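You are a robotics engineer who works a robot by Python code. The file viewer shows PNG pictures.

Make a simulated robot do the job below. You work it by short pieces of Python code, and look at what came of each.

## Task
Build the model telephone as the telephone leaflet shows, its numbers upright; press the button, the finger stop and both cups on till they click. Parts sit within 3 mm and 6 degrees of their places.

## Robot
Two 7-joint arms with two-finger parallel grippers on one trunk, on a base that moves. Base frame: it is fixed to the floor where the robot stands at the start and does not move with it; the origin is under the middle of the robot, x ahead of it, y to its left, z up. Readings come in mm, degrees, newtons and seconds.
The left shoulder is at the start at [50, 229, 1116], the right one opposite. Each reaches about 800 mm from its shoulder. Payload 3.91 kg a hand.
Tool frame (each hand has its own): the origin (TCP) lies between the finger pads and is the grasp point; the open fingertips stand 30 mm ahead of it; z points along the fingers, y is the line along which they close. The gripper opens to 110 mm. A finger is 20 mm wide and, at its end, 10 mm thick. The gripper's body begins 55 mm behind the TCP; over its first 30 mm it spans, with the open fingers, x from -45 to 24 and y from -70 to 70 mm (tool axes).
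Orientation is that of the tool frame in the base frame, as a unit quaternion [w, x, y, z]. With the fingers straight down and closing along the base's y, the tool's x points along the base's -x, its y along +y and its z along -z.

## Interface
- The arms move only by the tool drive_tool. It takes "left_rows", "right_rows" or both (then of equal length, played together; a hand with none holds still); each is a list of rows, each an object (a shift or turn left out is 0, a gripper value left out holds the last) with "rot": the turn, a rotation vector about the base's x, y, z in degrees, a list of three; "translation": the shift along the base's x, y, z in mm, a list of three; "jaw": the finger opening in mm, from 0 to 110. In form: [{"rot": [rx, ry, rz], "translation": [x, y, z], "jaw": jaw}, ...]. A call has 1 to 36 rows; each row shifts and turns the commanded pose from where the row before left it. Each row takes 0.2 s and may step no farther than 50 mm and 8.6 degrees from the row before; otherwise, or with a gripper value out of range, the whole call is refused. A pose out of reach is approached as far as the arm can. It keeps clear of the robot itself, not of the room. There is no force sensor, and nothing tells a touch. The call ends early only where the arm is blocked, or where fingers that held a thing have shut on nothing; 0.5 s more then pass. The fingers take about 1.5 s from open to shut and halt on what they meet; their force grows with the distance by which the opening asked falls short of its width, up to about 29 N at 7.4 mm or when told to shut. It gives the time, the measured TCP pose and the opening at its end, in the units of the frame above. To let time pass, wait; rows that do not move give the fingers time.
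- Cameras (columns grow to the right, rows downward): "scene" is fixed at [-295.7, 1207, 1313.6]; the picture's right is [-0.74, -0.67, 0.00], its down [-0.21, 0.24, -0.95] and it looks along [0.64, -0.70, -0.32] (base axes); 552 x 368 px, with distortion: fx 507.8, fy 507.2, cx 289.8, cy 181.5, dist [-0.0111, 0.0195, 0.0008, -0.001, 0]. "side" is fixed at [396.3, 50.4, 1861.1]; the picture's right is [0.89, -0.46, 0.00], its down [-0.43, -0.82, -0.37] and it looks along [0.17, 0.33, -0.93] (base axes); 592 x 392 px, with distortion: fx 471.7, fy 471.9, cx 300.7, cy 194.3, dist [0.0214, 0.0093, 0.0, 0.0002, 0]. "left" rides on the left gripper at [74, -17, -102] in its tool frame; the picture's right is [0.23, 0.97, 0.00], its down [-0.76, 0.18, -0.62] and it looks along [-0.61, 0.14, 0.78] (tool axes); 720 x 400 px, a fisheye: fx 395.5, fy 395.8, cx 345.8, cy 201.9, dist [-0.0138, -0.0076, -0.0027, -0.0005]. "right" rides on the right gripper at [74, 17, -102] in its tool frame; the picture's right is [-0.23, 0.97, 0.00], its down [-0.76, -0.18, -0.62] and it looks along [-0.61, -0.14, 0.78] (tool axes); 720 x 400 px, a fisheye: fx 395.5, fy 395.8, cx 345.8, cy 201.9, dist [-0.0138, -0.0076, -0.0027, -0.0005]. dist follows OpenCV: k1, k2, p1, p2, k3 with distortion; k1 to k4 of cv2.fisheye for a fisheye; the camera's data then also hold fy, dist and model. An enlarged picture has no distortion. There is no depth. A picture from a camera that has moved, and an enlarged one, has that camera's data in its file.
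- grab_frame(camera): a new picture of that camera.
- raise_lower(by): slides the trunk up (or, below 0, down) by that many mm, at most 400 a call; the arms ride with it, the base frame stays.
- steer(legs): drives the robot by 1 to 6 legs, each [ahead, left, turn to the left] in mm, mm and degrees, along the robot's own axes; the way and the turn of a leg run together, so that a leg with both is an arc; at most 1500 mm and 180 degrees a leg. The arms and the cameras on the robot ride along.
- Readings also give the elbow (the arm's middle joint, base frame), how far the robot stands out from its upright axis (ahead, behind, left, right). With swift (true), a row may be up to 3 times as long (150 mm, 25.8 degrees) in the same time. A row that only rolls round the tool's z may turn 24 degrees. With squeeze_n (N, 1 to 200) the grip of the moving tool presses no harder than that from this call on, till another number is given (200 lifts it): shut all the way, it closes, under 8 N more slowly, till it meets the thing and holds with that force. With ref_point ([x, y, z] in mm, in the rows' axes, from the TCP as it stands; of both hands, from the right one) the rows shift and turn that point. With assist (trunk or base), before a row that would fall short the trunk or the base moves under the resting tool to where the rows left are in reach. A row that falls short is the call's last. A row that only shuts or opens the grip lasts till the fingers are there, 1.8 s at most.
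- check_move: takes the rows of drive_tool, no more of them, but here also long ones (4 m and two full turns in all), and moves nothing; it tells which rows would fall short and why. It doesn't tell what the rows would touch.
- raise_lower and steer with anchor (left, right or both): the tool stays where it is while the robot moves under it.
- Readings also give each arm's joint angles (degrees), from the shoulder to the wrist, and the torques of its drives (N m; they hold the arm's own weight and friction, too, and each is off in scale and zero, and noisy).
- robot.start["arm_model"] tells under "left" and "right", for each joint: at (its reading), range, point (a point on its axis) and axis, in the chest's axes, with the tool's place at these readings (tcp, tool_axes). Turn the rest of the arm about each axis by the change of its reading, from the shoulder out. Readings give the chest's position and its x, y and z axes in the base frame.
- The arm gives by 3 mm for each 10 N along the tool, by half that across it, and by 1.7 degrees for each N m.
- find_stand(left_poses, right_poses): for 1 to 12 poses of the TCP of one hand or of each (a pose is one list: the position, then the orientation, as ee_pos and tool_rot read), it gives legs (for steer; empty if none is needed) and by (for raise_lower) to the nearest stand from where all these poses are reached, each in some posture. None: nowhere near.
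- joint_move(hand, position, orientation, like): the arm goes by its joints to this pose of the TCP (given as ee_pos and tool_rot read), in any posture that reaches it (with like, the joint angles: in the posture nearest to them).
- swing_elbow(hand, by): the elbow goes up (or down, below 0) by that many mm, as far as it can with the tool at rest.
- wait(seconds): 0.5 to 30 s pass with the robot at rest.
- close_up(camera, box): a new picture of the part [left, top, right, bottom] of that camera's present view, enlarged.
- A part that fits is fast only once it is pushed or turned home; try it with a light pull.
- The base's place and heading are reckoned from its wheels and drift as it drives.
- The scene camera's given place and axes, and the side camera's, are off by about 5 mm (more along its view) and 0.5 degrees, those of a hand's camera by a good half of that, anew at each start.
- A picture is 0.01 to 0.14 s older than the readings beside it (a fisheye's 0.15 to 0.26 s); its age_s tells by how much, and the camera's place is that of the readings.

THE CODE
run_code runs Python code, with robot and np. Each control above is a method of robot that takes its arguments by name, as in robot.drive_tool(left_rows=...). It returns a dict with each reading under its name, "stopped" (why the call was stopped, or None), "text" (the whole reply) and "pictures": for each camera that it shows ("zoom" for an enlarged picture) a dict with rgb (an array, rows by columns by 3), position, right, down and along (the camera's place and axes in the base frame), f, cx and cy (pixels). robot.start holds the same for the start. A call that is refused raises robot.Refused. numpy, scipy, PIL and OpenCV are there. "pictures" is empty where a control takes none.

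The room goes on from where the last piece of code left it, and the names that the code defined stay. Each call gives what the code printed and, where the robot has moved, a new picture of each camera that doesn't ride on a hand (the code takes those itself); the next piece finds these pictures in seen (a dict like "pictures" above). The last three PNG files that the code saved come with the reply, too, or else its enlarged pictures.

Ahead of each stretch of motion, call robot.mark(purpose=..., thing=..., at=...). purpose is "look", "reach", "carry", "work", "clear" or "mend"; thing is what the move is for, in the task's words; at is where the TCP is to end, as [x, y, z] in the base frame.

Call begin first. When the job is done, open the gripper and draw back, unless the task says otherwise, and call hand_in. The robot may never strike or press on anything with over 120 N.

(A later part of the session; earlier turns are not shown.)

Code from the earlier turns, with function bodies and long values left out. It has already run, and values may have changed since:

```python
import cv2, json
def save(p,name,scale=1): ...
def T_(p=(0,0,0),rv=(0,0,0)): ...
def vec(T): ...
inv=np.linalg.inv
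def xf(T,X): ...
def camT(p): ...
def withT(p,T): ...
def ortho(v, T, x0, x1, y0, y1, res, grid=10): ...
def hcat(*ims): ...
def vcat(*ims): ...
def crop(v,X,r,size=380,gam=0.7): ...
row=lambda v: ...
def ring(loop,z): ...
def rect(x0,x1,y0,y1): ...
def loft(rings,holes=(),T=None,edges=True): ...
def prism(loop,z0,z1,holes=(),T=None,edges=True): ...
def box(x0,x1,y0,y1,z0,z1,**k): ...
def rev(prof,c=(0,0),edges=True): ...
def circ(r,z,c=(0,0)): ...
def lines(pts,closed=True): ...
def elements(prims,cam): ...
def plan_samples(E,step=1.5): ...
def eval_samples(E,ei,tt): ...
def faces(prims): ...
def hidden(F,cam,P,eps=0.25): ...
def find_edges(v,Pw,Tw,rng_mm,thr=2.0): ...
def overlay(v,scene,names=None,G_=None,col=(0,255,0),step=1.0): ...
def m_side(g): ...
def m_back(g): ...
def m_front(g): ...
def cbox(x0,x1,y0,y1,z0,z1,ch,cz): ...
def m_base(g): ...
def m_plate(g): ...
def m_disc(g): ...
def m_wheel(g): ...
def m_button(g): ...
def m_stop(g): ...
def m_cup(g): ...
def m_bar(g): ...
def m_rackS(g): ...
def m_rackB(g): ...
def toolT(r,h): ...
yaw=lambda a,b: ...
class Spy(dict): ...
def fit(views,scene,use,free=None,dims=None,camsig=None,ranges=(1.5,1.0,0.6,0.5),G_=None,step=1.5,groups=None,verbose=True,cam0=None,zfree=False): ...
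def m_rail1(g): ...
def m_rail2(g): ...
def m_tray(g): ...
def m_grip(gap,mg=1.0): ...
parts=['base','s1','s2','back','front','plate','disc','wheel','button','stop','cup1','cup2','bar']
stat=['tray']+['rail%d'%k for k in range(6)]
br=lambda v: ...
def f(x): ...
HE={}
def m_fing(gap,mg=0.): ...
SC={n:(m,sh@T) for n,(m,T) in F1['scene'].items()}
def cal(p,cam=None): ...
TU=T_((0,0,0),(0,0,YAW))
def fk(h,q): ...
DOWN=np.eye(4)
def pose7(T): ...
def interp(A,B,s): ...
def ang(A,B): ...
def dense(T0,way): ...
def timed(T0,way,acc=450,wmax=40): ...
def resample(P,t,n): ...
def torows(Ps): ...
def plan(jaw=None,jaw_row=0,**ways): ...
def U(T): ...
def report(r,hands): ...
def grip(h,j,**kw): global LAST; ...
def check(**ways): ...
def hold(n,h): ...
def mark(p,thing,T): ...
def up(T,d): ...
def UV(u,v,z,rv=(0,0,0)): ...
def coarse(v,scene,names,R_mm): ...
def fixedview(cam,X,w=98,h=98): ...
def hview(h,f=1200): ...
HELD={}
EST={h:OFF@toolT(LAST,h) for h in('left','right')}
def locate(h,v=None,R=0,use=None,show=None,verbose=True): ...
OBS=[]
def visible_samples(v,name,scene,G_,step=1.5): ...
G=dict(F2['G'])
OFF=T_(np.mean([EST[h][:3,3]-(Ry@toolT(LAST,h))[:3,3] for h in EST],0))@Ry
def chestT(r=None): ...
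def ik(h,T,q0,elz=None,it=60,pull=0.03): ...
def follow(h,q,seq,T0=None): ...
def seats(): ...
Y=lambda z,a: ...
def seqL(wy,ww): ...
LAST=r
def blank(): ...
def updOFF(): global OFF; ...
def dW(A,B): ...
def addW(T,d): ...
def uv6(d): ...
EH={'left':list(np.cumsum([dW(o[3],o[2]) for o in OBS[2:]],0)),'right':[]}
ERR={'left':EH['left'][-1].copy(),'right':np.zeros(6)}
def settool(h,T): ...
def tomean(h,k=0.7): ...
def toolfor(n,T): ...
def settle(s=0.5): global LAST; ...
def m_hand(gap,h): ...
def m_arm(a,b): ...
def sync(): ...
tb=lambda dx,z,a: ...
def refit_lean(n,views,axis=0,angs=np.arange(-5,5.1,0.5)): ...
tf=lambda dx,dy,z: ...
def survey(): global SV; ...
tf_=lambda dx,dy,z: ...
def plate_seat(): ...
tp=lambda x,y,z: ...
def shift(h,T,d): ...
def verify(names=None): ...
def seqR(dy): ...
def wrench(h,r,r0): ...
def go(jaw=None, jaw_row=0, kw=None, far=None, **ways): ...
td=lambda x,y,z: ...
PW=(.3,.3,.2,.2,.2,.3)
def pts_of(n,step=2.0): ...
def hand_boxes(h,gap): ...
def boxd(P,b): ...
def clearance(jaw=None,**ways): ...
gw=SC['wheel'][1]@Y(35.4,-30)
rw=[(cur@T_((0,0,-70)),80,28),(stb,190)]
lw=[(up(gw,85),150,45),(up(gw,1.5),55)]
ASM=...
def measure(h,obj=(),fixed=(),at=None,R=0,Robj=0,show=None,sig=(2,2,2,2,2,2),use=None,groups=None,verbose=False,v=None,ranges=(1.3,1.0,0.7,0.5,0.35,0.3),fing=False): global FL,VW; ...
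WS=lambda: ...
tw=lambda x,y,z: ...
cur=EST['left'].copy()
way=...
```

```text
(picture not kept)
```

```python
mark('carry','finger wheel',tw(0,0,0))
go(left=way);settle()
measure('left',{'wheel':(.5,.5,.5,1,1,2),'plate':PW},['scene','side'],at=xf(SC['plate'][1],[0,0,10]),R=4,show='a.png')
print('to seat',vec(inv(SC['plate'][1]@T_((0,0,7)))@SC['wheel'][1]@T_((0,0,0),(0,0,-54.9))))
```

```text
rows 28
left t=119.0 read(uv) [554.27 123.16 920.61  -4.64 -24.7   21.67] read-aim(tool) [-0.8   1.35  0.76 -0.15  0.14 -0.11] gap 21.6 q [  99.   17. -102.  123.   68.  -85.  130.] stopped: None
left true [553.9  121.36 921.04  -4.68 -24.81  21.54] miss [ 0.17 -0.25 -0.15] ERR [-3.65 -4.74 -0.57  0.22  0.18  0.08] sd [0.05 0.07 0.04] hits 807/864
   wheel uv [569.16 121.49 889.11 -11.91 -23.01  54.08] sd [0.03 0.03 0.04] hits ['310/322', '274/339', '116/136']
     in hand [  0.28  -0.05 -35.39   0.05   0.16  33.1 ]
   plate uv [582.12 121.66 861.27  -0.05 -25.04  -0.  ] sd [0.03 0.02 0.05] hits ['175/176', '226/253', '182/214']
to seat [ 0.04 -0.2  23.71  0.09  0.1   0.06]
at 119 s; pictures: scene, side, a.png
```

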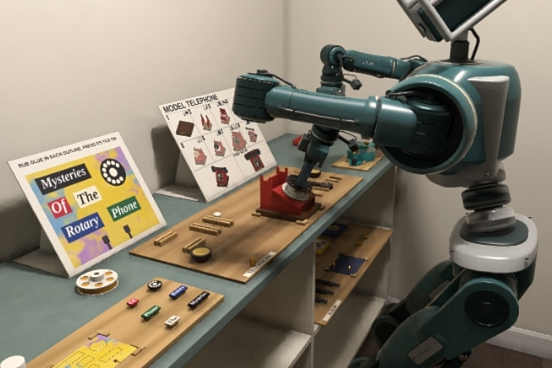

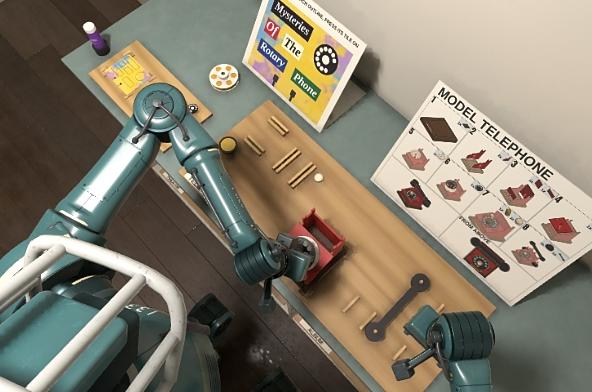

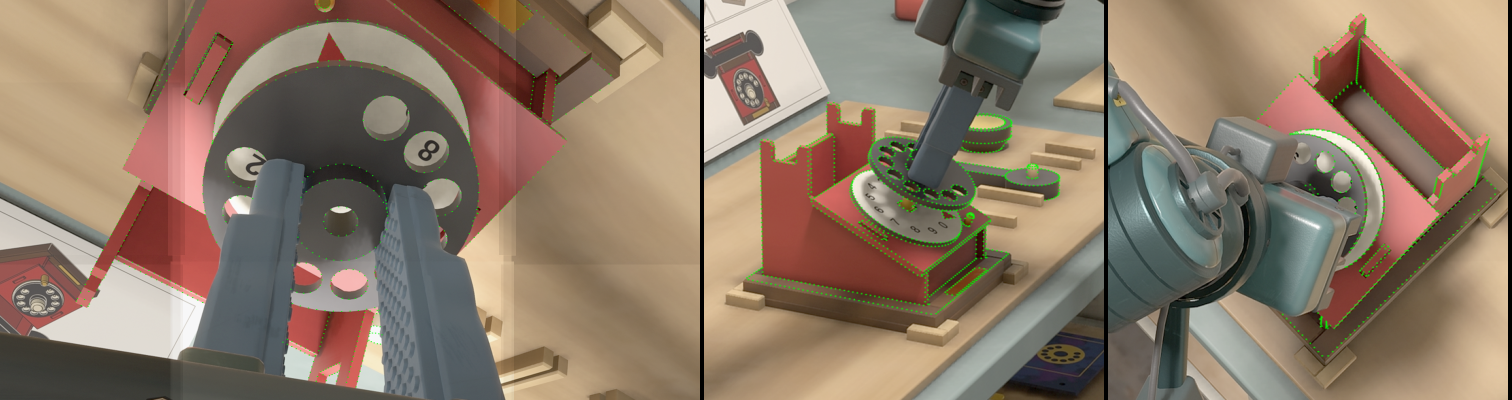

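```python
go(left=[(shift('left',SC['plate'][1],(-0.1,0.1,-23.9)),18)]);settle()
measure('left',{'wheel':(.5,.5,.5,1,1,1),'plate':PW},['scene','side'],at=xf(SC['plate'][1],[0,0,10]),R=3,show='a.png')
wseat=lambda:vec(inv(SC['plate'][1]@T_((0,0,7)))@SC['wheel'][1]@T_((0,0,0),(0,0,-54.9)))
print('to seat',wseat(),LAST['left_joint torques'])
```

```text
rows 7
left t=121.1 read(uv) [565.18 124.2  901.81  -4.64 -24.7   21.67] read-aim(tool) [-3.05  1.75 -1.7  -0.08  0.09 -0.12] gap 21.6 q [  96.   17. -104.  121.   64.  -83.  129.] stopped: None
left true [564.   122.11 900.55  -4.65 -24.84  21.57] miss [0.08 0.67 1.21] ERR [-3.58 -4.07  0.63  0.24  0.16  0.12] sd [0.05 0.08 0.04] hits 760/861
   wheel uv [579.23 122.24 868.69 -11.85 -22.94  54.06] sd [0.03 0.03 0.04] hits ['296/319', '277/338', '91/126']
     in hand [  0.26  -0.06 -35.32   0.1    0.26  33.04]
   plate uv [582.23 122.01 861.29  -0.03 -25.05   0.11] sd [0.03 0.02 0.04] hits ['259/265', '248/276', '162/213']
to seat [ 0.41  0.23  0.97  0.07  0.19 -0.08] [12.55, 0.0, 5.82, 0.38, -0.49, 0.03, 0.05]
at 122 s; pictures: scene, side, a.png
```

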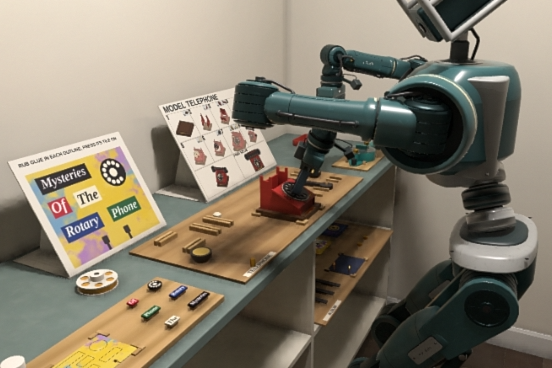

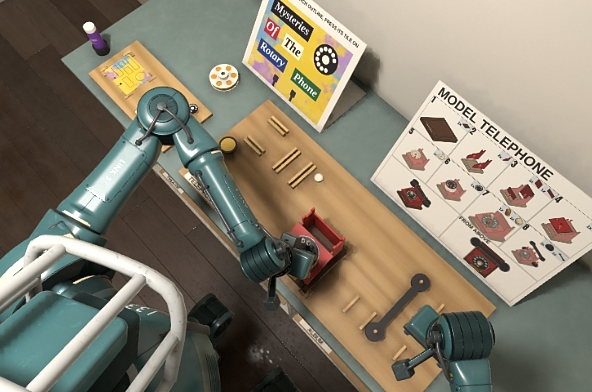

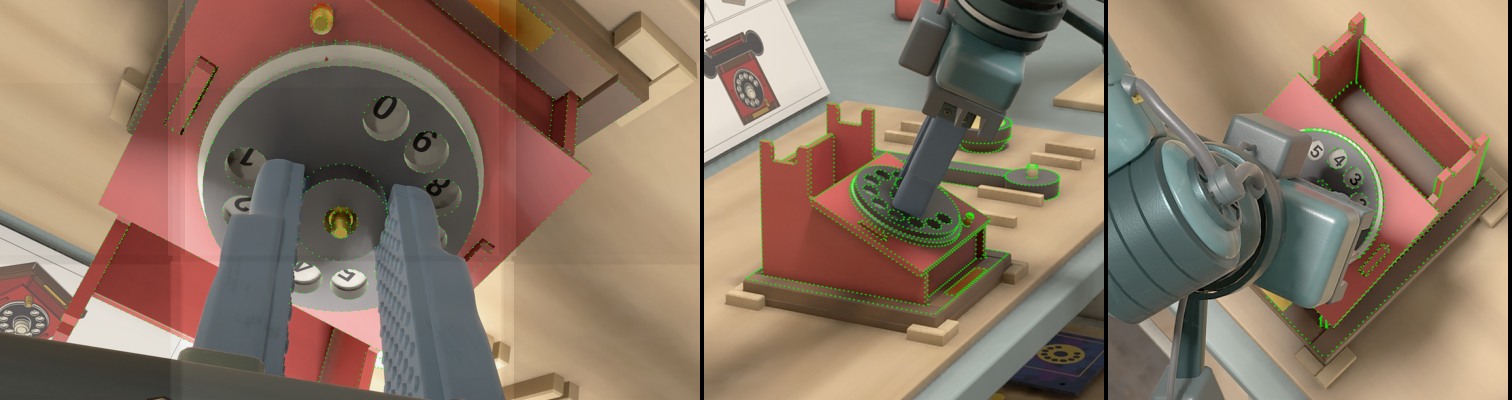

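```python
go(left=[(shift('left',SC['plate'][1],(-0.3,-0.2,-1.0)),10)])
mark('clear','finger wheel',EST['left']@T_((0,0,-60)))
HELD.pop('wheel');grip('left',37)
measure('left',{'wheel':(.5,.5,.5,1,1,2),'plate':PW},['scene','side'],at=xf(SC['plate'][1],[0,0,10]),R=2)
print('to seat',wseat());verify(['button','stop','cup1','cup2','bar'])
gbu=TU@T_(xf(inv(TU),SC['button'][1][:3,3]))@Y(31.5,-85)
cur=EST['left'].copy()
way=[(cur@T_((0,0,-85)),90,25),(UV(690,235,985,(0,0,-50)),150,45),(up(gbu,75),130,30),(up(gbu,1.0),55)]
cl=clearance(left=way);c=check(left=way+[(up(gbu,120),),(SC['plate'][1]@Y(110,-80),),(SC['plate'][1]@Y(42,-80),)])
```

```text
rows 1
left t=122.0 read(uv) [565.44 124.75 900.21  -4.64 -24.7   21.67] read-aim(tool) [-2.41  2.09 -0.07 -0.05  0.13 -0.1 ] gap 21.6 q [  96.   17. -104.  121.   64.  -83.  129.] stopped: None
left t=122.8 read(uv) [565.62 124.28 900.11  -4.64 -24.7   21.67] read-aim(tool) [-2.35  1.61  0.09 -0.05  0.13 -0.1 ] gap 37.2 q [  96.   17. -104.  120.   64.  -83.  129.] stopped: None
left true [564.43 121.81 899.64  -4.68 -24.83  21.57] miss [ 0.27 -0.1   0.12] ERR [-3.31 -4.17  0.75  0.22  0.17  0.12] sd [0.05 0.08 0.04] hits 1093/1188
   wheel uv [578.59 121.96 867.37 -11.87 -23.03  54.16] sd [0.03 0.03 0.04] hits ['336/348', '253/321', '85/119']
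   plate uv [582.14 122.04 861.27  -0.02 -25.05   0.02] sd [0.03 0.03 0.04] hits ['266/277', '251/275', '171/213']
to seat [-0.63 -0.08  0.03  0.12  0.11  0.12]
 v0 scene button:65/80/0.05 stop:47/63/0.08 cup1:210/261/0.06 cup2:51/112/0.29 bar:163/198/0.04
 v1 side button:97/104/0.03 cup1:186/218/0.03 bar:415/471/0.07
left rows 25 wheel 5 (tip,row 0); button 8 (tip,row 24); disc 11 (tip,row 0); racks2 14 (tip,row 24); plate 14 (tip,row 0); s2 16 (tip,row 0); s1 16 (tip,row 0); front 24 (tip,row 0); right 191 (rail,row 4)
every row is in reach
at 123 s; pictures: scene, side, z.png
```

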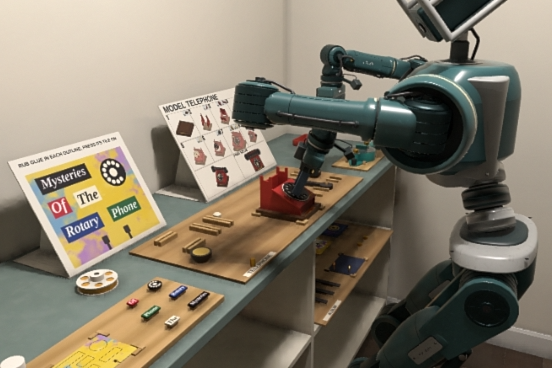

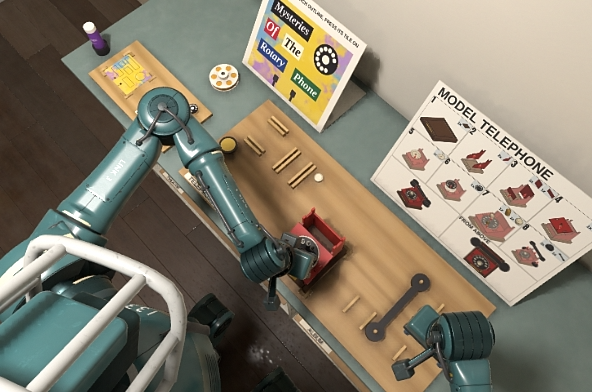

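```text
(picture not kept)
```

```python
mark('reach','button',gbu)
go(left=way);settle()
measure('left',dict(ASM,wheel=(.3,.3,.3,.3,.3,1)),['scene','side'],at=xf(SC['plate'][1],[30,20,-20]),R=4,show='a.png')
print('grasp off',vec(inv(gbu)@EST['left']),'wheel',wseat())
```

```text
rows 25
left t=128.3 read(uv) [748.38 240.72 837.81  -0.16  -0.23 -84.81] read-aim(tool) [ 0.96  1.5   1.89 -0.04 -0.25 -0.19] gap 37.2 q [ 84.  21. -97.  65.  90. -79. -41.] stopped: None
left true [747.09 238.95 838.8   -0.12  -0.22 -84.76] miss [ 0.12 -0.69 -0.91] ERR [-3.19 -4.86 -0.16 -0.    0.09  0.36] sd [0.3  0.32 0.31] hits 106/121
   base uv [597.84 122.15 807.2    0.     0.     0.02] sd [0.06 0.08 0.  ] hits ['13/13', '212/252', '200/280']
   s1 uv [600.97 166.9  813.23  -0.3    0.02   0.06] sd [0.09 0.15 0.06] hits ['172/190', '164/174']
   s2 uv [600.97  76.78 813.25  -0.01   0.03  -0.05] sd [0.1  0.12 0.07] hits ['130/148', '181/192']
   back uv [655.21 121.55 813.34   0.06   0.01  -0.28] sd [0.22 0.17 0.08] hits ['58/64', '73/118']
   front uv [550.26 121.76 813.43   0.12   0.19   0.04] sd [0.24 0.29 0.1 ] hits ['11/12']
   plate uv [582.12 122.04 861.29  -0.04 -25.06  -0.02] sd [0.06 0.08 0.05] hits ['307/338', '291/370']
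   disc uv [579.98 121.7  864.73  -0.01 -24.88  -0.03] sd [0.07 0.09 0.1 ] hits ['97/104', '127/143']
   wheel uv [578.68 121.92 867.35 -11.93 -23.04  54.11] sd [0.07 0.07 0.05] hits ['337/434', '290/461']
grasp off [-0.7   0.06 -0.09 -0.05 -0.23 -0.24] wheel [-0.54 -0.12 -0.06  0.1   0.09  0.11]
at 129 s; pictures: scene, side, a.png
```

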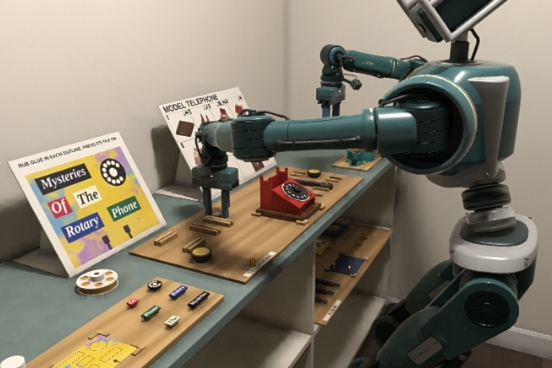

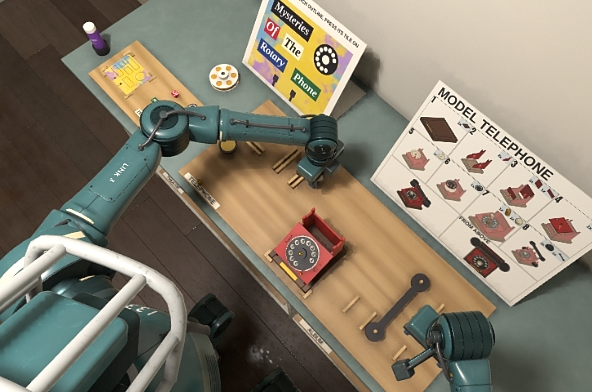

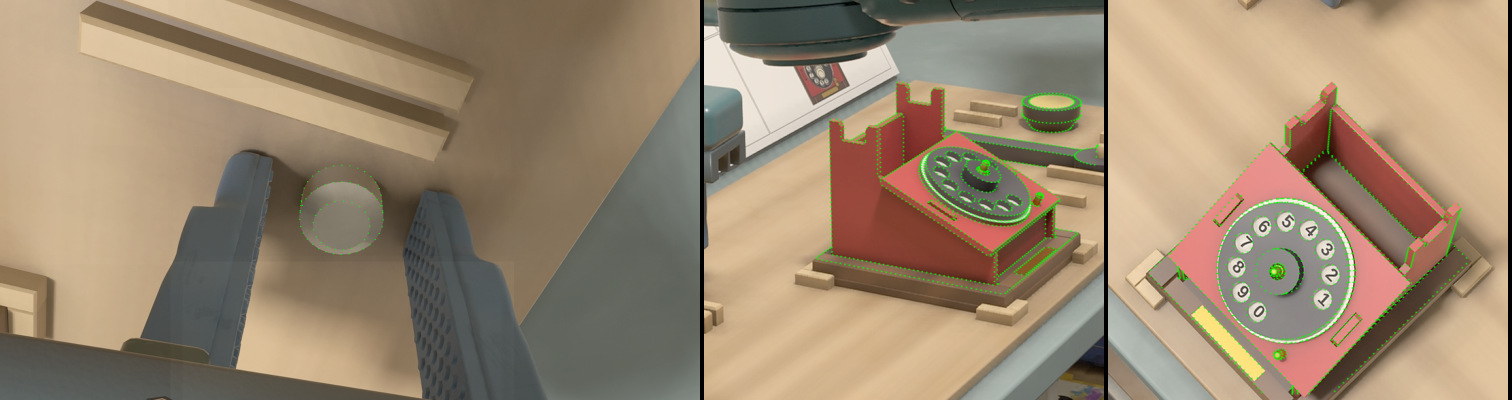

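```python
grip('left',0)
def align_yaw(n,h):
    T=SC[n][1];a=vec(inv(T)@EST[h]@DOWN)[5];SC[n]=(SC[n][0],T@T_((0,0,0),(0,0,a)))
align_yaw('button','left');hold('button','left')
def inhand(n,h,sig=(1,1,.3,.5,.5,0),v=None):
    v=v or hview(h);F=fit([v],SC,[n],{n:sig},ranges=(1.3,1,.7,.5,.3),step=0.8);SC[n]=F['scene'][n];hold(n,h);print('in hand',vec(DOWN@HELD[n][1]),F['sd']['p',n]);return v
v=inhand('button','left')
tbu=lambda x,y,z:toolfor('button',SC['plate'][1]@T_((x,y,19.85+z),(0,0,-80)))
cur=EST['left'].copy()
way=[(up(cur,15),50),(up(cur,135),130,60),(tbu(0,0,70),160,28),(tbu(0,0,10),50)]
cl=clearance(left=way)
assert min(cl['left'][k] for k in('s1','s2','back','right'))>15
mark('carry','button',tbu(0,0,0))
go(left=way);settle()
measure('left',{'button':(.3,.3,.3,.3,.3,0),'plate':PW},['scene','side'],at=xf(SC['plate'][1],[0,0,10]),R=4,show='a.png')
bseat=lambda:vec(inv(SC['plate'][1]@T_((0,0,19.85)))@SC['button'][1]@T_((0,0,0),(0,0,80)))
print('to seat',bseat())
```

```text
left t=129.5 read(uv) [748.04 240.61 838.11  -0.04  -0.25 -84.81] read-aim(tool) [ 1.57  1.1   0.68 -0.08  0.04  0.05] gap 19.8 q [ 85.  21. -97.  65.  90. -79. -41.] stopped: None
 v0 left button:163/173/0.02
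in hand [ -0.72   0.02 -31.61   0.02   0.35  -0.  ] [0.14 0.06 0.21 0.31 0.28 0.  ]
left rows 19 plate 10 (button,row 19); wheel 11 (button,row 19); racks2 14 (tip,row 0); disc 23 (button,row 19); s1 26 (tip,row 10); right 200 (motor,row 15)
rows 19
left t=133.7 read(uv) [557.03 123.72 915.71  17.31 -21.05 -79.  ] read-aim(tool) [ 2.09  0.62  1.52 -0.01  0.06  0.29] gap 19.8 q [  98.   18. -102.  122.   67.  -84.   27.] stopped: None
left true [555.58 122.02 917.06  17.22 -21.01 -78.97] miss [-0.58  0.46  0.07] ERR [-3.76 -4.4  -0.09  0.13  0.18  0.15] sd [0.09 0.09 0.04] hits 1040/1093
   button uv [568.94 122.49 888.15  17.47 -20.59 -78.88] sd [0.08 0.06 0.11] hits ['83/90', '58/85', '4/4']
     in hand [ -0.67  -0.01 -31.85  -0.06   0.45   0.01]
   plate uv [582.14 122.01 861.29  -0.02 -25.04  -0.01] sd [0.03 0.03 0.04] hits ['156/163', '268/302', '190/230']
to seat [-0.59  0.46 10.07  0.11  0.17 -0.24]
at 134 s; pictures: scene, side, a.png
```

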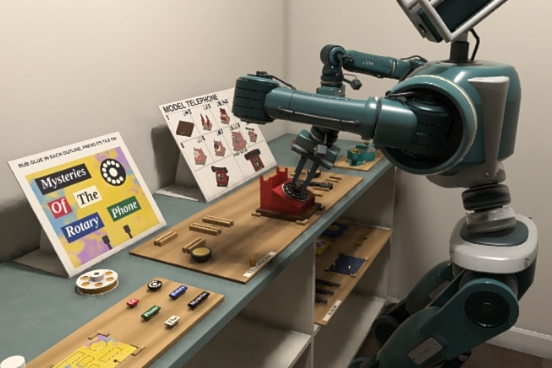

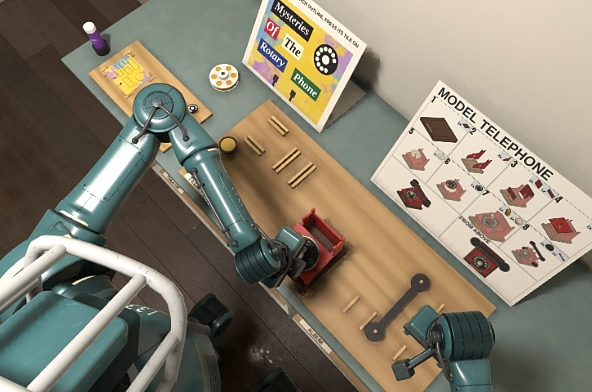

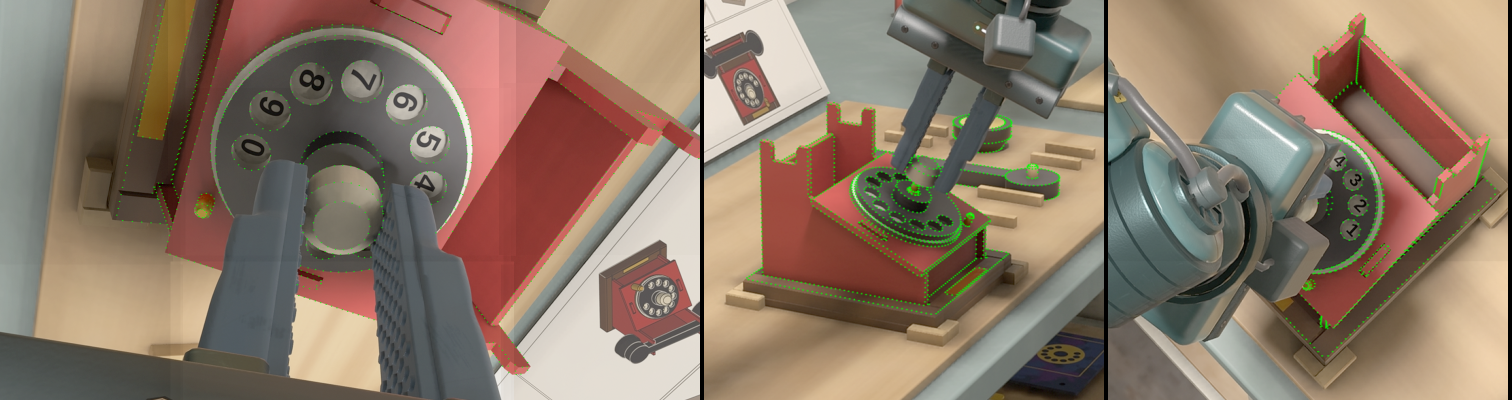

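```python
mark('work','button',tbu(0,0,0))
free_r=LAST;err_free=ERR['left'].copy()
go(left=[(tbu(0,0,7.5),10,1),(tbu(0,0,-1.0),10)]);settle()
def pressinfo(h,n,seatf,axis,sig=(.3,.3,.6,.5,.5,0),extra=None,at=None,show='a.png'):
    measure(h,dict({n:sig},**(extra or {'plate':(.5,.5,.5,.4,.4,.4)})),['scene','side'],at=at if at is not None else xf(SC['plate'][1],[0,0,10]),R=4,show=show)
    print('to seat',seatf(),'give along axis %.2f'%((ERR[h]-err_free)[:3]@axis),'force',wrench(h,LAST,free_r)[:3])
pressinfo('left','button',bseat,SC['plate'][1][:3,2])
```

```text
rows 6
left t=135.9 read(uv) [562.21 122.55 907.51  17.31 -21.05 -79.  ] read-aim(tool) [0.67 1.6  0.38 0.06 0.15 0.29] gap 19.8 q [  97.   17. -103.  121.   66.  -83.   27.] stopped: None
left true [560.5  121.44 908.09  17.24 -21.01 -78.79] miss [-0.22 -0.18  0.84] ERR [-3.99 -4.58  0.75  0.31  0.32  0.15] sd [0.09 0.11 0.04] hits 971/1099
   button uv [573.79 121.98 879.32  17.54 -20.62 -78.92] sd [0.08 0.06 0.1 ] hits ['86/90', '62/85', '3/3']
     in hand [ -0.72  -0.01 -31.69  -0.04   0.41  -0.21]
   plate uv [582.11 122.05 861.38   0.01 -24.98   0.05] sd [0.02 0.03 0.05] hits ['159/169', '243/270', '176/213']
to seat [ 0.03 -0.07 -0.08  0.09  0.04 -0.35] give along axis 0.86 force [0.51 1.42 2.67]
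at 136 s; pictures: scene, side, a.png
```

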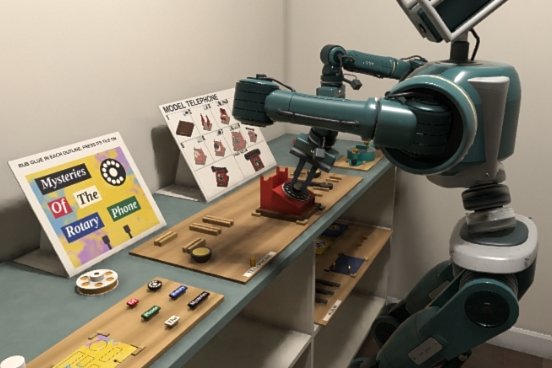

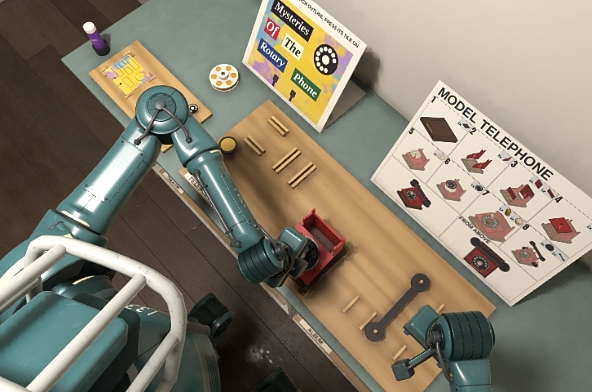

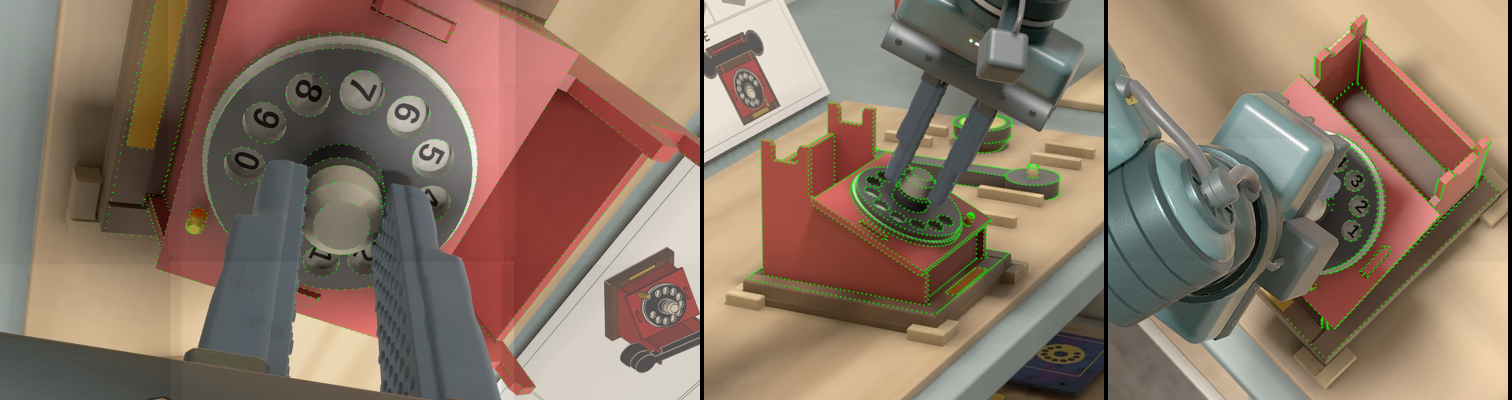

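```python
go(left=[(shift('left',SC['plate'][1],(0,0,-4.6)),8)]);settle()
settool('left',shift('left',SC['plate'][1],(0,0,3.8)))
pressinfo('left','button',bseat,SC['plate'][1][:3,2],extra={'plate':(.7,.7,.5,.4,.4,.4),'wheel':(.7,.7,.5,.4,.4,1),'disc':(.7,.7,.5,.4,.4,.4),'base':(.7,.7,0,0,0,.4),'s1':ASM['s1'],'s2':ASM['s2']})
```

```text
rows 3
left t=137.4 read(uv) [562.11 122.58 907.11  17.48 -21.43 -78.44] read-aim(tool) [ 0.92  1.24 -3.04 -0.45 -0.1  -0.3 ] gap 19.8 q [  97.   17. -104.  122.   65.  -83.   27.] stopped: None
left true [560.36 120.8  907.63  17.46 -21.59 -78.59] miss [-0.48 -0.64  0.27] ERR [-6.07 -5.23  4.47  0.1  -0.23  0.25] sd [0.12 0.13 0.06] hits 1042/1093
   button uv [573.83 121.32 879.11  17.77 -20.89 -78.57] sd [0.1  0.07 0.1 ] hits ['87/90', '59/85', '4/5']
     in hand [ -0.79  -0.03 -31.54  -0.19   0.67  -0.09]
   plate uv [582.24 121.3  861.12   0.   -25.09   0.02] sd [0.04 0.06 0.05] hits ['163/171', '243/269', '175/216']
   wheel uv [578.68 121.28 867.23 -12.02 -23.05  54.25] sd [0.05 0.05 0.05] hits ['307/321', '282/345', '130/150']
   disc uv [580.14 120.91 864.6   -0.07 -25.06  -0.04] sd [0.04 0.07 0.09] hits ['93/101', '98/104', '58/81']
   base uv [597.98 122.2  807.2    0.     0.     0.05] sd [0.04 0.07 0.  ] hits ['162/172', '161/254', '99/170']
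   s1 uv [601.01 166.94 813.18   0.43   0.02   0.07] sd [0.09 0.09 0.06] hits ['149/150', '158/190', '114/114']
   s2 uv [601.06  76.89 813.19   0.74   0.01  -0.07] sd [0.06 0.1  0.06] hits ['67/72', '117/134', '191/199']
to seat [ 0.    0.02  0.    0.17 -0.2  -0.02] give along axis 5.10 force [-3.1   1.47 12.32]
at 138 s; pictures: scene, side, a.png
```

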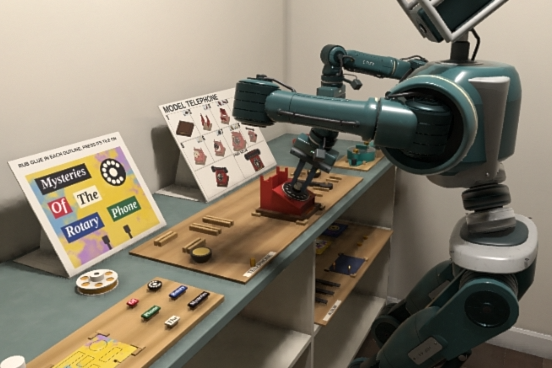

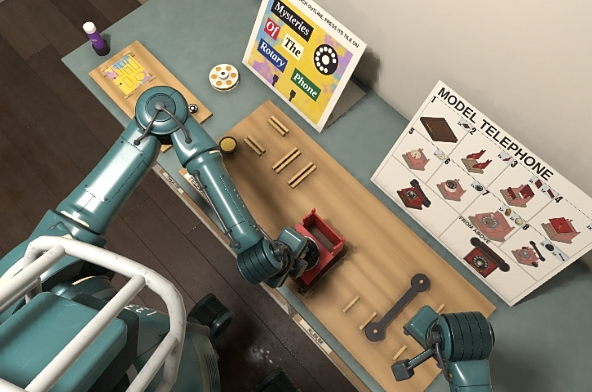

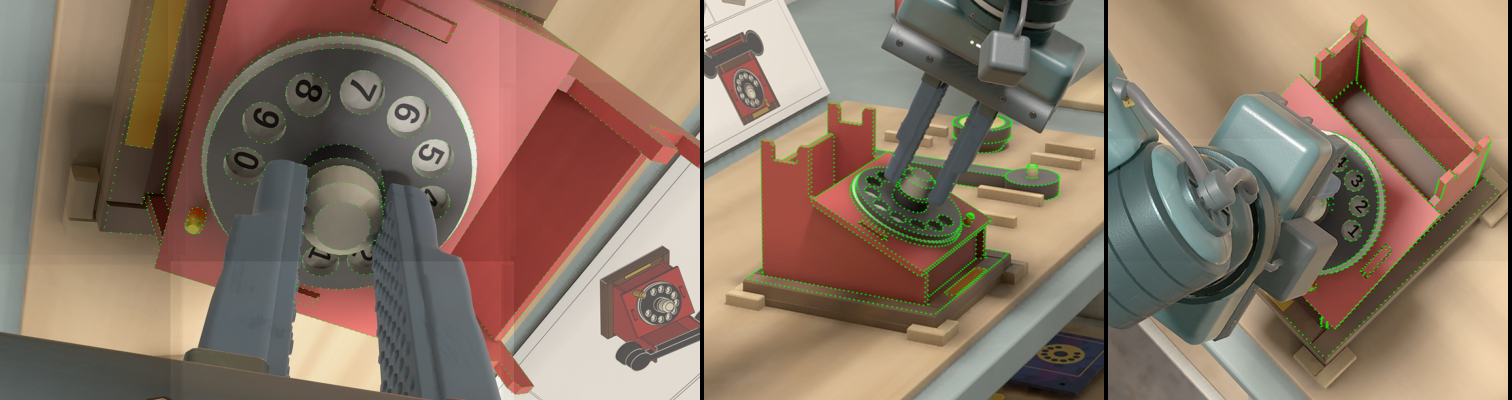

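```python
def unload(h): settool(h,addW(EST[h],err_free-ERR[h]))
P0=SC['plate'][1].copy();unload('left')
keep={n:SC[n] for n in('plate','disc','wheel')}
t_seat=tbu(0,0.4,0)
go(left=[(tbu(0,0.4,1.6),10)]);settle()
GRP={'disc':'plate','wheel':'plate'}
VW=[hview('left')]+[fixedview(c,xf(P0,[0,0,10])) for c in('scene','side')]
best=None
for dz in(0,0.8,1.6,2.4):
    sc=dict(SC);sc.update({n:(m,T_(P0[:3,2]*dz)@T) for n,(m,T) in keep.items()})
    F=fit(VW[1:],sc,['plate','disc','wheel'],{'plate':(.7,.7,.7,.5,.5,.4)},groups=GRP,ranges=(1,.6,.4),verbose=False)
    s=sum((abs(b['r'])/b['ppm']<0.3).sum() for b in F['blocks']);print(dz,s,vec(inv(P0)@F['scene']['plate'][1]))
    if best is None or s>best[0]:best=(s,F['scene'])
for n in keep:SC[n]=best[1][n]
EH['left'].append(0);OBS.append(0)
measure('left',{'button':(.3,.3,.5,.3,.3,0),'plate':PW},v=VW,groups=GRP,R=3,show='a.png')
print('plate lifted',vec(inv(P0)@SC['plate'][1]),'button to seat',bseat())
```

```text
rows 4
left t=138.9 read(uv) [560.86 122.21 908.21  17.52 -21.18 -78.56] read-aim(tool) [ 0.84  0.75  1.28 -0.03  0.45  0.03] gap 19.7 q [  97.   17. -103.  122.   65.  -83.   28.] stopped: None
0 995 [-0.35 -0.63  1.31  0.08  0.13  0.14]
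0.8 998 [-0.36 -0.64  1.31  0.08  0.14  0.14]
1.6 999 [-0.36 -0.64  1.31  0.07  0.14  0.14]
2.4 996 [-0.36 -0.63  1.32  0.07  0.14  0.13]
left true [559.55 120.42 908.76  17.3  -21.33 -78.49] miss [-0.22 -0.84 -0.36] ERR [-3.99 -5.24 -0.45  0.3   0.26  0.33] sd [0.13 0.12 0.05] hits 1010/1117
   button uv [572.87 120.99 880.19  17.71 -20.61 -78.62] sd [0.08 0.06 0.1 ] hits ['89/93', '66/88', '5/5']
     in hand [ -0.8   -0.04 -31.52  -0.15   0.71  -0.25]
   plate uv [581.24 120.97 862.12   0.05 -24.9    0.22] sd [0.03 0.03 0.04] hits ['176/188', '244/275', '185/217']
plate lifted [-0.49 -0.33  1.33  0.08  0.19  0.18] button to seat [ 0.02  0.05  0.06  0.2  -0.15 -0.25]
at 139 s; pictures: scene, side, a.png
```

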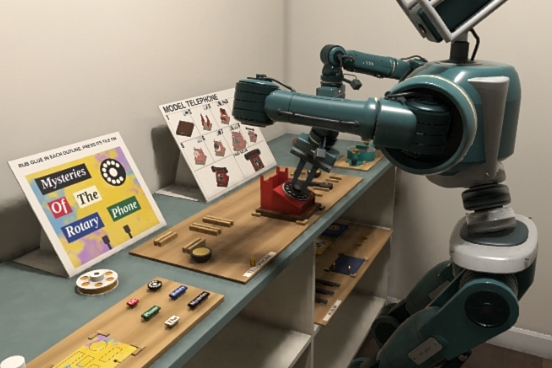

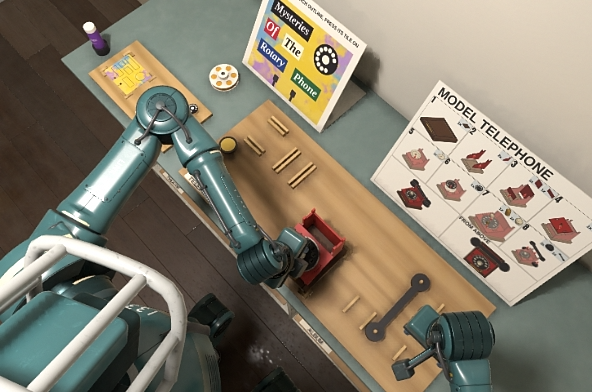

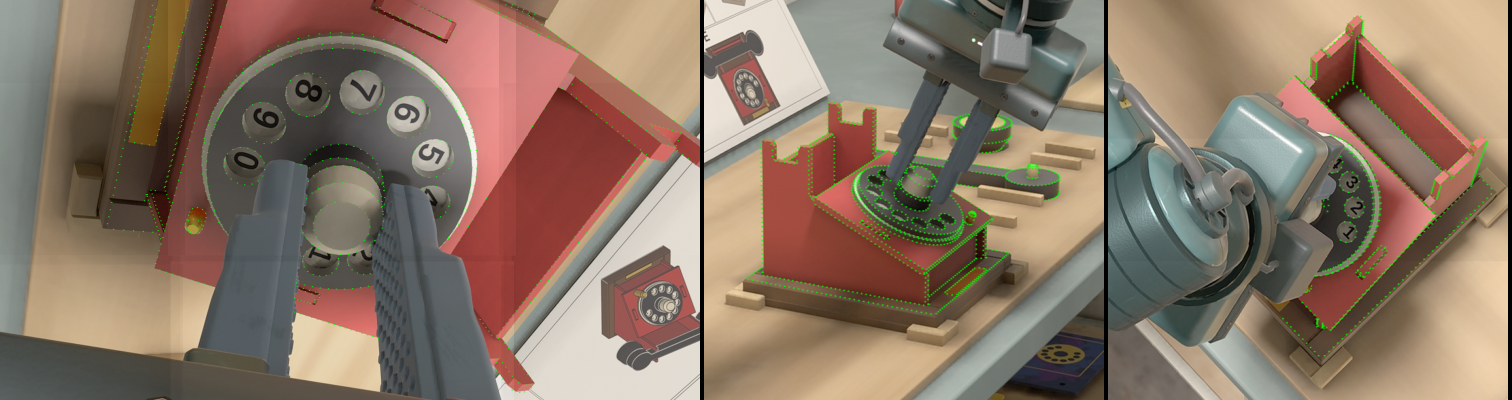

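```python
go(left=[(shift('left',P0,(0.3,0.8,-1.5)),10)])
mark('clear','button',EST['left']@T_((0,0,-50)))
HELD.pop('button');grip('left',30)
for n,(m,T) in keep.items():SC[n]=(m,T_(P0[:3,1]*0.5)@T)
SC['button']=(m_button,SC['plate'][1]@T_((0,0,19.85),(0,0,-80)))
measure('left',{'plate':(.7,.7,.5,.4,.4,.4),'wheel':(.7,.7,.5,.4,.4,1),'disc':(.7,.7,.5,.4,.4,.4),'s1':ASM['s1'],'s2':ASM['s2']},['scene','side'],at=xf(P0,[0,0,10]),groups={'button':'plate'},R=3)
verify(['stop','cup1','bar'])
gst=TU@T_(xf(inv(TU),SC['stop'][1][:3,3]))@Y(38.5,-20)
cur=EST['left'].copy()
way=[(cur@T_((0,0,-55)),80,25),(up(gst,75),180,40),(gst,55)]
PIN=lambda:SC['plate'][1]@T_((G['pix'],G['piy'],4))
cl=clearance(left=way);c=check(left=way+[(up(gst,100),),(PIN()@Y(100,30),),(PIN()@Y(32,30),)])
```

```text
rows 1
left t=140.0 read(uv) [563.36 121.49 908.01  17.51 -21.32 -78.61] read-aim(tool) [-0.23  2.84  0.81 -0.14  0.1   0.16] gap 19.7 q [  97.   17. -103.  122.   65.  -83.   27.] stopped: None
left t=140.5 read(uv) [563.39 121.59 908.11  17.51 -21.32 -78.61] read-aim(tool) [-0.15  2.92  0.73 -0.14  0.1   0.16] gap 29.9 q [  97.   17. -103.  122.   65.  -83.   27.] stopped: None
left true [560.68 120.74 908.08  17.42 -21.41 -78.55] miss [ 0.22 -0.49  0.54] ERR [-3.77 -5.73  0.09  0.36  0.13  0.27] sd [0.11 0.12 0.05] hits 1141/1207
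   plate uv [581.69 121.31 861.25   0.05 -25.04   0.12] sd [0.03 0.04 0.04] hits ['163/179', '244/270', '171/202']
   wheel uv [578.11 121.29 867.36 -11.98 -23.    54.35] sd [0.04 0.04 0.05] hits ['331/343', '294/362', '126/144']
   disc uv [579.55 120.87 864.88  -0.37 -25.13  -0.11] sd [0.04 0.05 0.08] hits ['99/109', '99/105', '53/76']
   s1 uv [600.44 166.93 813.21   0.03  -0.01   0.16] sd [0.09 0.08 0.06] hits ['147/148', '167/191', '114/114']
   s2 uv [600.61  76.9  813.22  -0.06   0.02   0.01] sd [0.06 0.09 0.06] hits ['45/59', '121/136', '193/197']
 v0 scene stop:48/63/0.08 cup1:207/261/0.06 bar:166/201/0.04
 v1 side cup1:193/222/0.03 bar:413/471/0.07
left rows 18 button 4 (tip,row 1); wheel 6 (tip,row 0); stop 9 (tip,row 17); plate 12 (tip,row 0); disc 18 (tip,row 0); front 29 (tip,row 0); right 199 (wrist,row 0)
every row is in reach
at 141 s; pictures: scene, side, z.png
```

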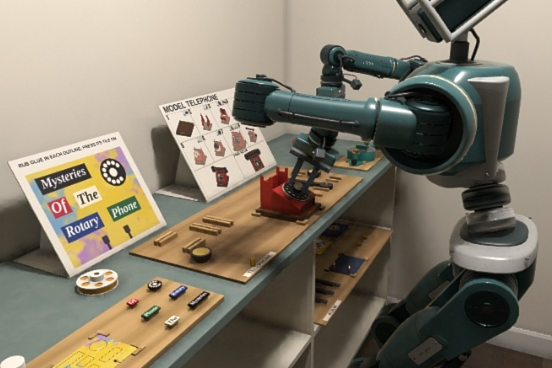

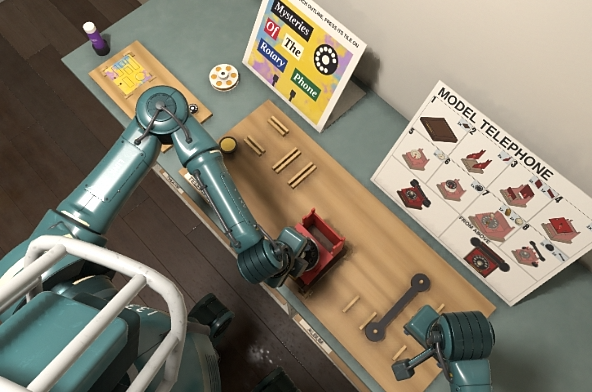

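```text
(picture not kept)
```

```python
def expect(h,e):
    d=np.r_[TU[:3,:3]@np.array(e,float)-ERR[h][:3],0.6*(np.mean(EH[h][-10:],0)[3:]-ERR[h][3:])];settool(h,addW(EST[h],d))
expect('left',(-3.9,-3.5,-0.3));cur=EST['left'].copy()
way=[(cur@T_((0,0,-55)),80,25),(up(gst,75),180,40),(gst,55)]
mark('reach','finger stop',gst)
go(jaw={'left':24},jaw_row=6,left=way);settle()
measure('left',{'stop':(.3,.3,0,0,0,0)},['scene','side'],at=xf(SC['stop'][1],[0,0,25]),R=4,show='a.png')
print('grasp off',vec(inv(gst)@EST['left']))
F=fit(VW[1:],SC,['left'],{'left':(1,1,1,.05,.05,.05)},ranges=(1.5,1,.6,.4));print(F['x'],F['sd'])
```

```text
rows 18
left t=144.5 read(uv) [534.19 429.04 846.21  -0.13  -0.1  -19.9 ] read-aim(tool) [-2.59  1.71 -0.51  0.11 -0.12 -0.1 ] gap 23.6 q [  90.   75. -107.  122.   81.  -76.   28.] stopped: None
left true [532.49 427.47 846.16  -0.06  -0.13 -19.92] miss [ 1.32 -0.86  0.45] ERR [-2.58 -4.36  0.15  0.18  0.01  0.31] sd [0.29 0.3  0.12] hits 177/183
   stop uv [531.2  428.4  807.2    0.     0.   -16.13] sd [0.07 0.07 0.  ] hits ['62/68', '38/51']
grasp off [-1.53 -0.35 -0.45  0.04 -0.14 -0.08]
 v0 scene left:192/220/0.11
 v1 side left:10/10/0.07
{('p', 'left'): array([ 0.56, -0.11, -0.38, -0.02, -0.02,  0.02])} {('p', 'left'): array([0.16, 0.14, 0.11, 0.04, 0.04, 0.05])}
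at 145 s; pictures: scene, side, a.png
```

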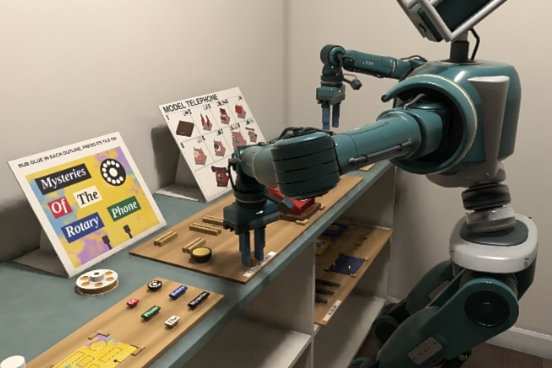

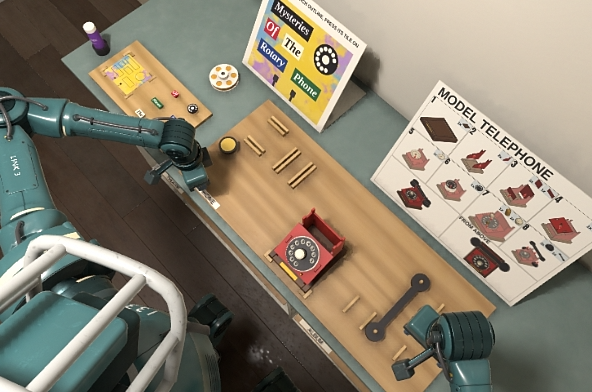

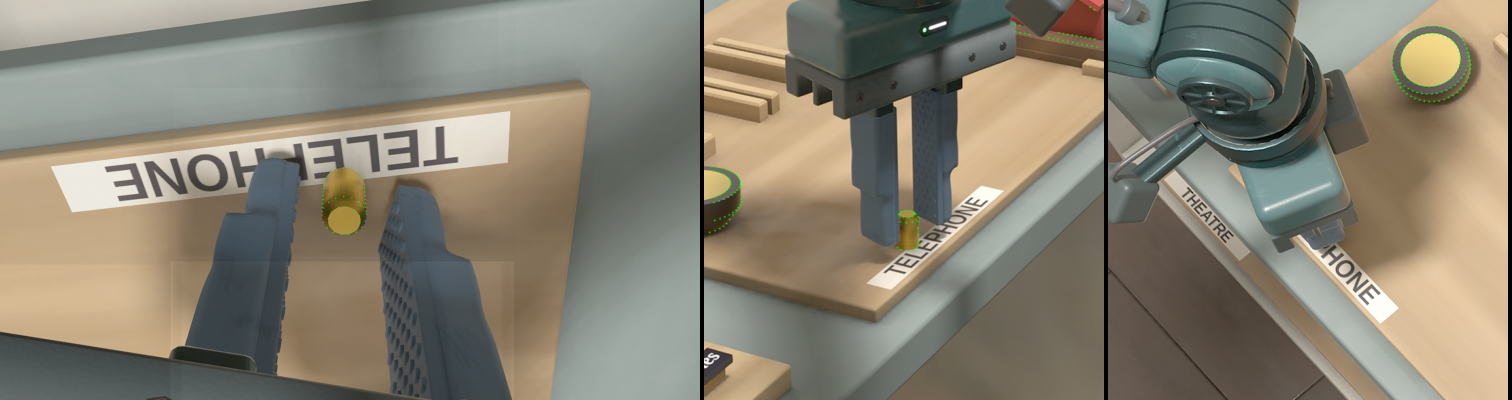

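```python
go(jaw={'left':0},left=[(EST['left']@T_((0.8,0.3,0.7)),10)]);settle()
align_yaw('stop','left');hold('stop','left')
measure('left',{'stop':(.7,.7,.2,.5,1,0)},['scene'],at=xf(SC['stop'][1],[0,0,25]),R=2)
tst=lambda x,y,z:toolfor('stop',PIN()@T_((x,y,z),(0,0,30)))
expect('left',(-3.6,-4.6,0));cur=EST['left'].copy()
way=[(up(cur,15),50),(up(cur,85),130,45),(tst(0,0,62),180,24),(tst(0,0,12),50)]
cl=clearance(left=way)
assert min(cl['left'][k] for k in('s1','button','back','right'))>12 and 7<LAST['left_finger_gap']<12
mark('carry','finger stop',tst(0,0,0))
go(left=way);settle()
measure('left',{'stop':(.3,.3,.3,.3,.5,0),'plate':PW},['scene','side'],at=xf(SC['plate'][1],[0,0,10]),groups={'button':'plate'},R=4,show='a.png')
sseat=lambda:vec(inv(PIN())@SC['stop'][1]@T_((0,0,0),(0,0,-30)))
print('to seat',sseat())
```

```text
rows 1
left t=145.8 read(uv) [533.51 429.96 846.51  -0.13  -0.1  -19.9 ] read-aim(tool) [-0.91  2.39 -1.06  0.07  0.02 -0.02] gap 9.7 q [  90.   75. -107.  122.   81.  -76.   28.] stopped: None
left true [532.01 428.45 846.35  -0.08  -0.14 -19.9 ] miss [0.16 0.42 0.89] ERR [-2.42 -3.93  1.05  0.16  0.01  0.32] sd [0.31 0.31 0.13] hits 115/116
   stop uv [531.15 428.65 807.45  -0.12  -0.01 -19.9 ] sd [0.12 0.1  0.12] hits ['45/52', '28/36']
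     in hand [ -0.98  -0.06 -38.89  -0.06   0.12   0.01]
left rows 18 wheel 6 (stop,row 18); plate 6 (stop,row 18); disc 9 (stop,row 18); front 18 (stop,row 18); s2 18 (stop,row 18); button 22 (tip,row 18); right 169 (wrist,row 18)
rows 18
left t=150.3 read(uv) [530.95  94.79 896.21  -6.31 -24.73  29.49] read-aim(tool) [-2.75  0.45  1.72 -0.03 -0.16  0.18] gap 9.7 q [  93.   10. -102.  122.   63.  -89.  143.] stopped: None
left true [528.21  93.31 896.93  -6.33 -24.75  29.38] miss [-0.07  0.3   0.08] ERR [-3.67 -4.3   0.08  0.37 -0.08  0.04] sd [0.07 0.11 0.06] hits 841/887
   stop uv [544.18  93.02 861.3   -6.39 -24.45  29.48] sd [0.12 0.08 0.17] hits ['47/52', '10/13']
     in hand [ -0.89  -0.02 -39.04   0.04   0.29   0.11]
   plate uv [581.66 121.35 861.3   -0.   -25.06   0.09] sd [0.03 0.02 0.04] hits ['208/218', '248/276', '171/221']
to seat [ 0.15  0.35 11.89  0.13  0.07 -0.16]
at 151 s; pictures: scene, side, z.png, a.png
```

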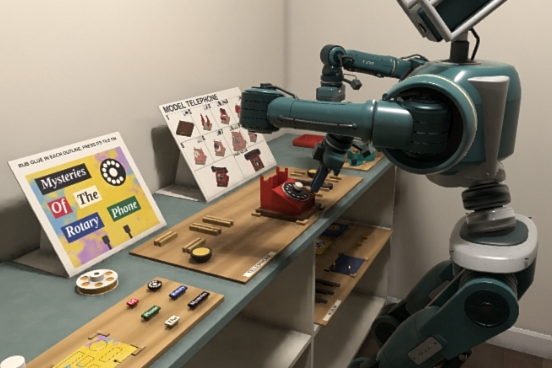

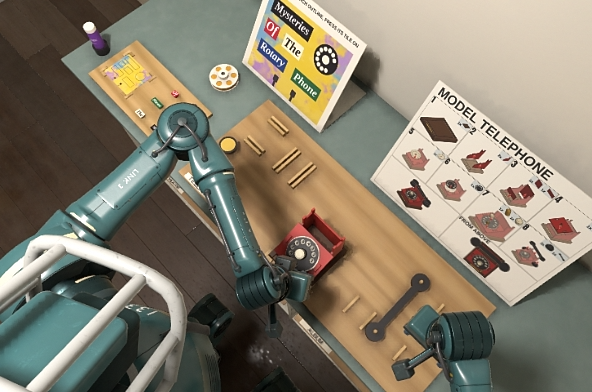

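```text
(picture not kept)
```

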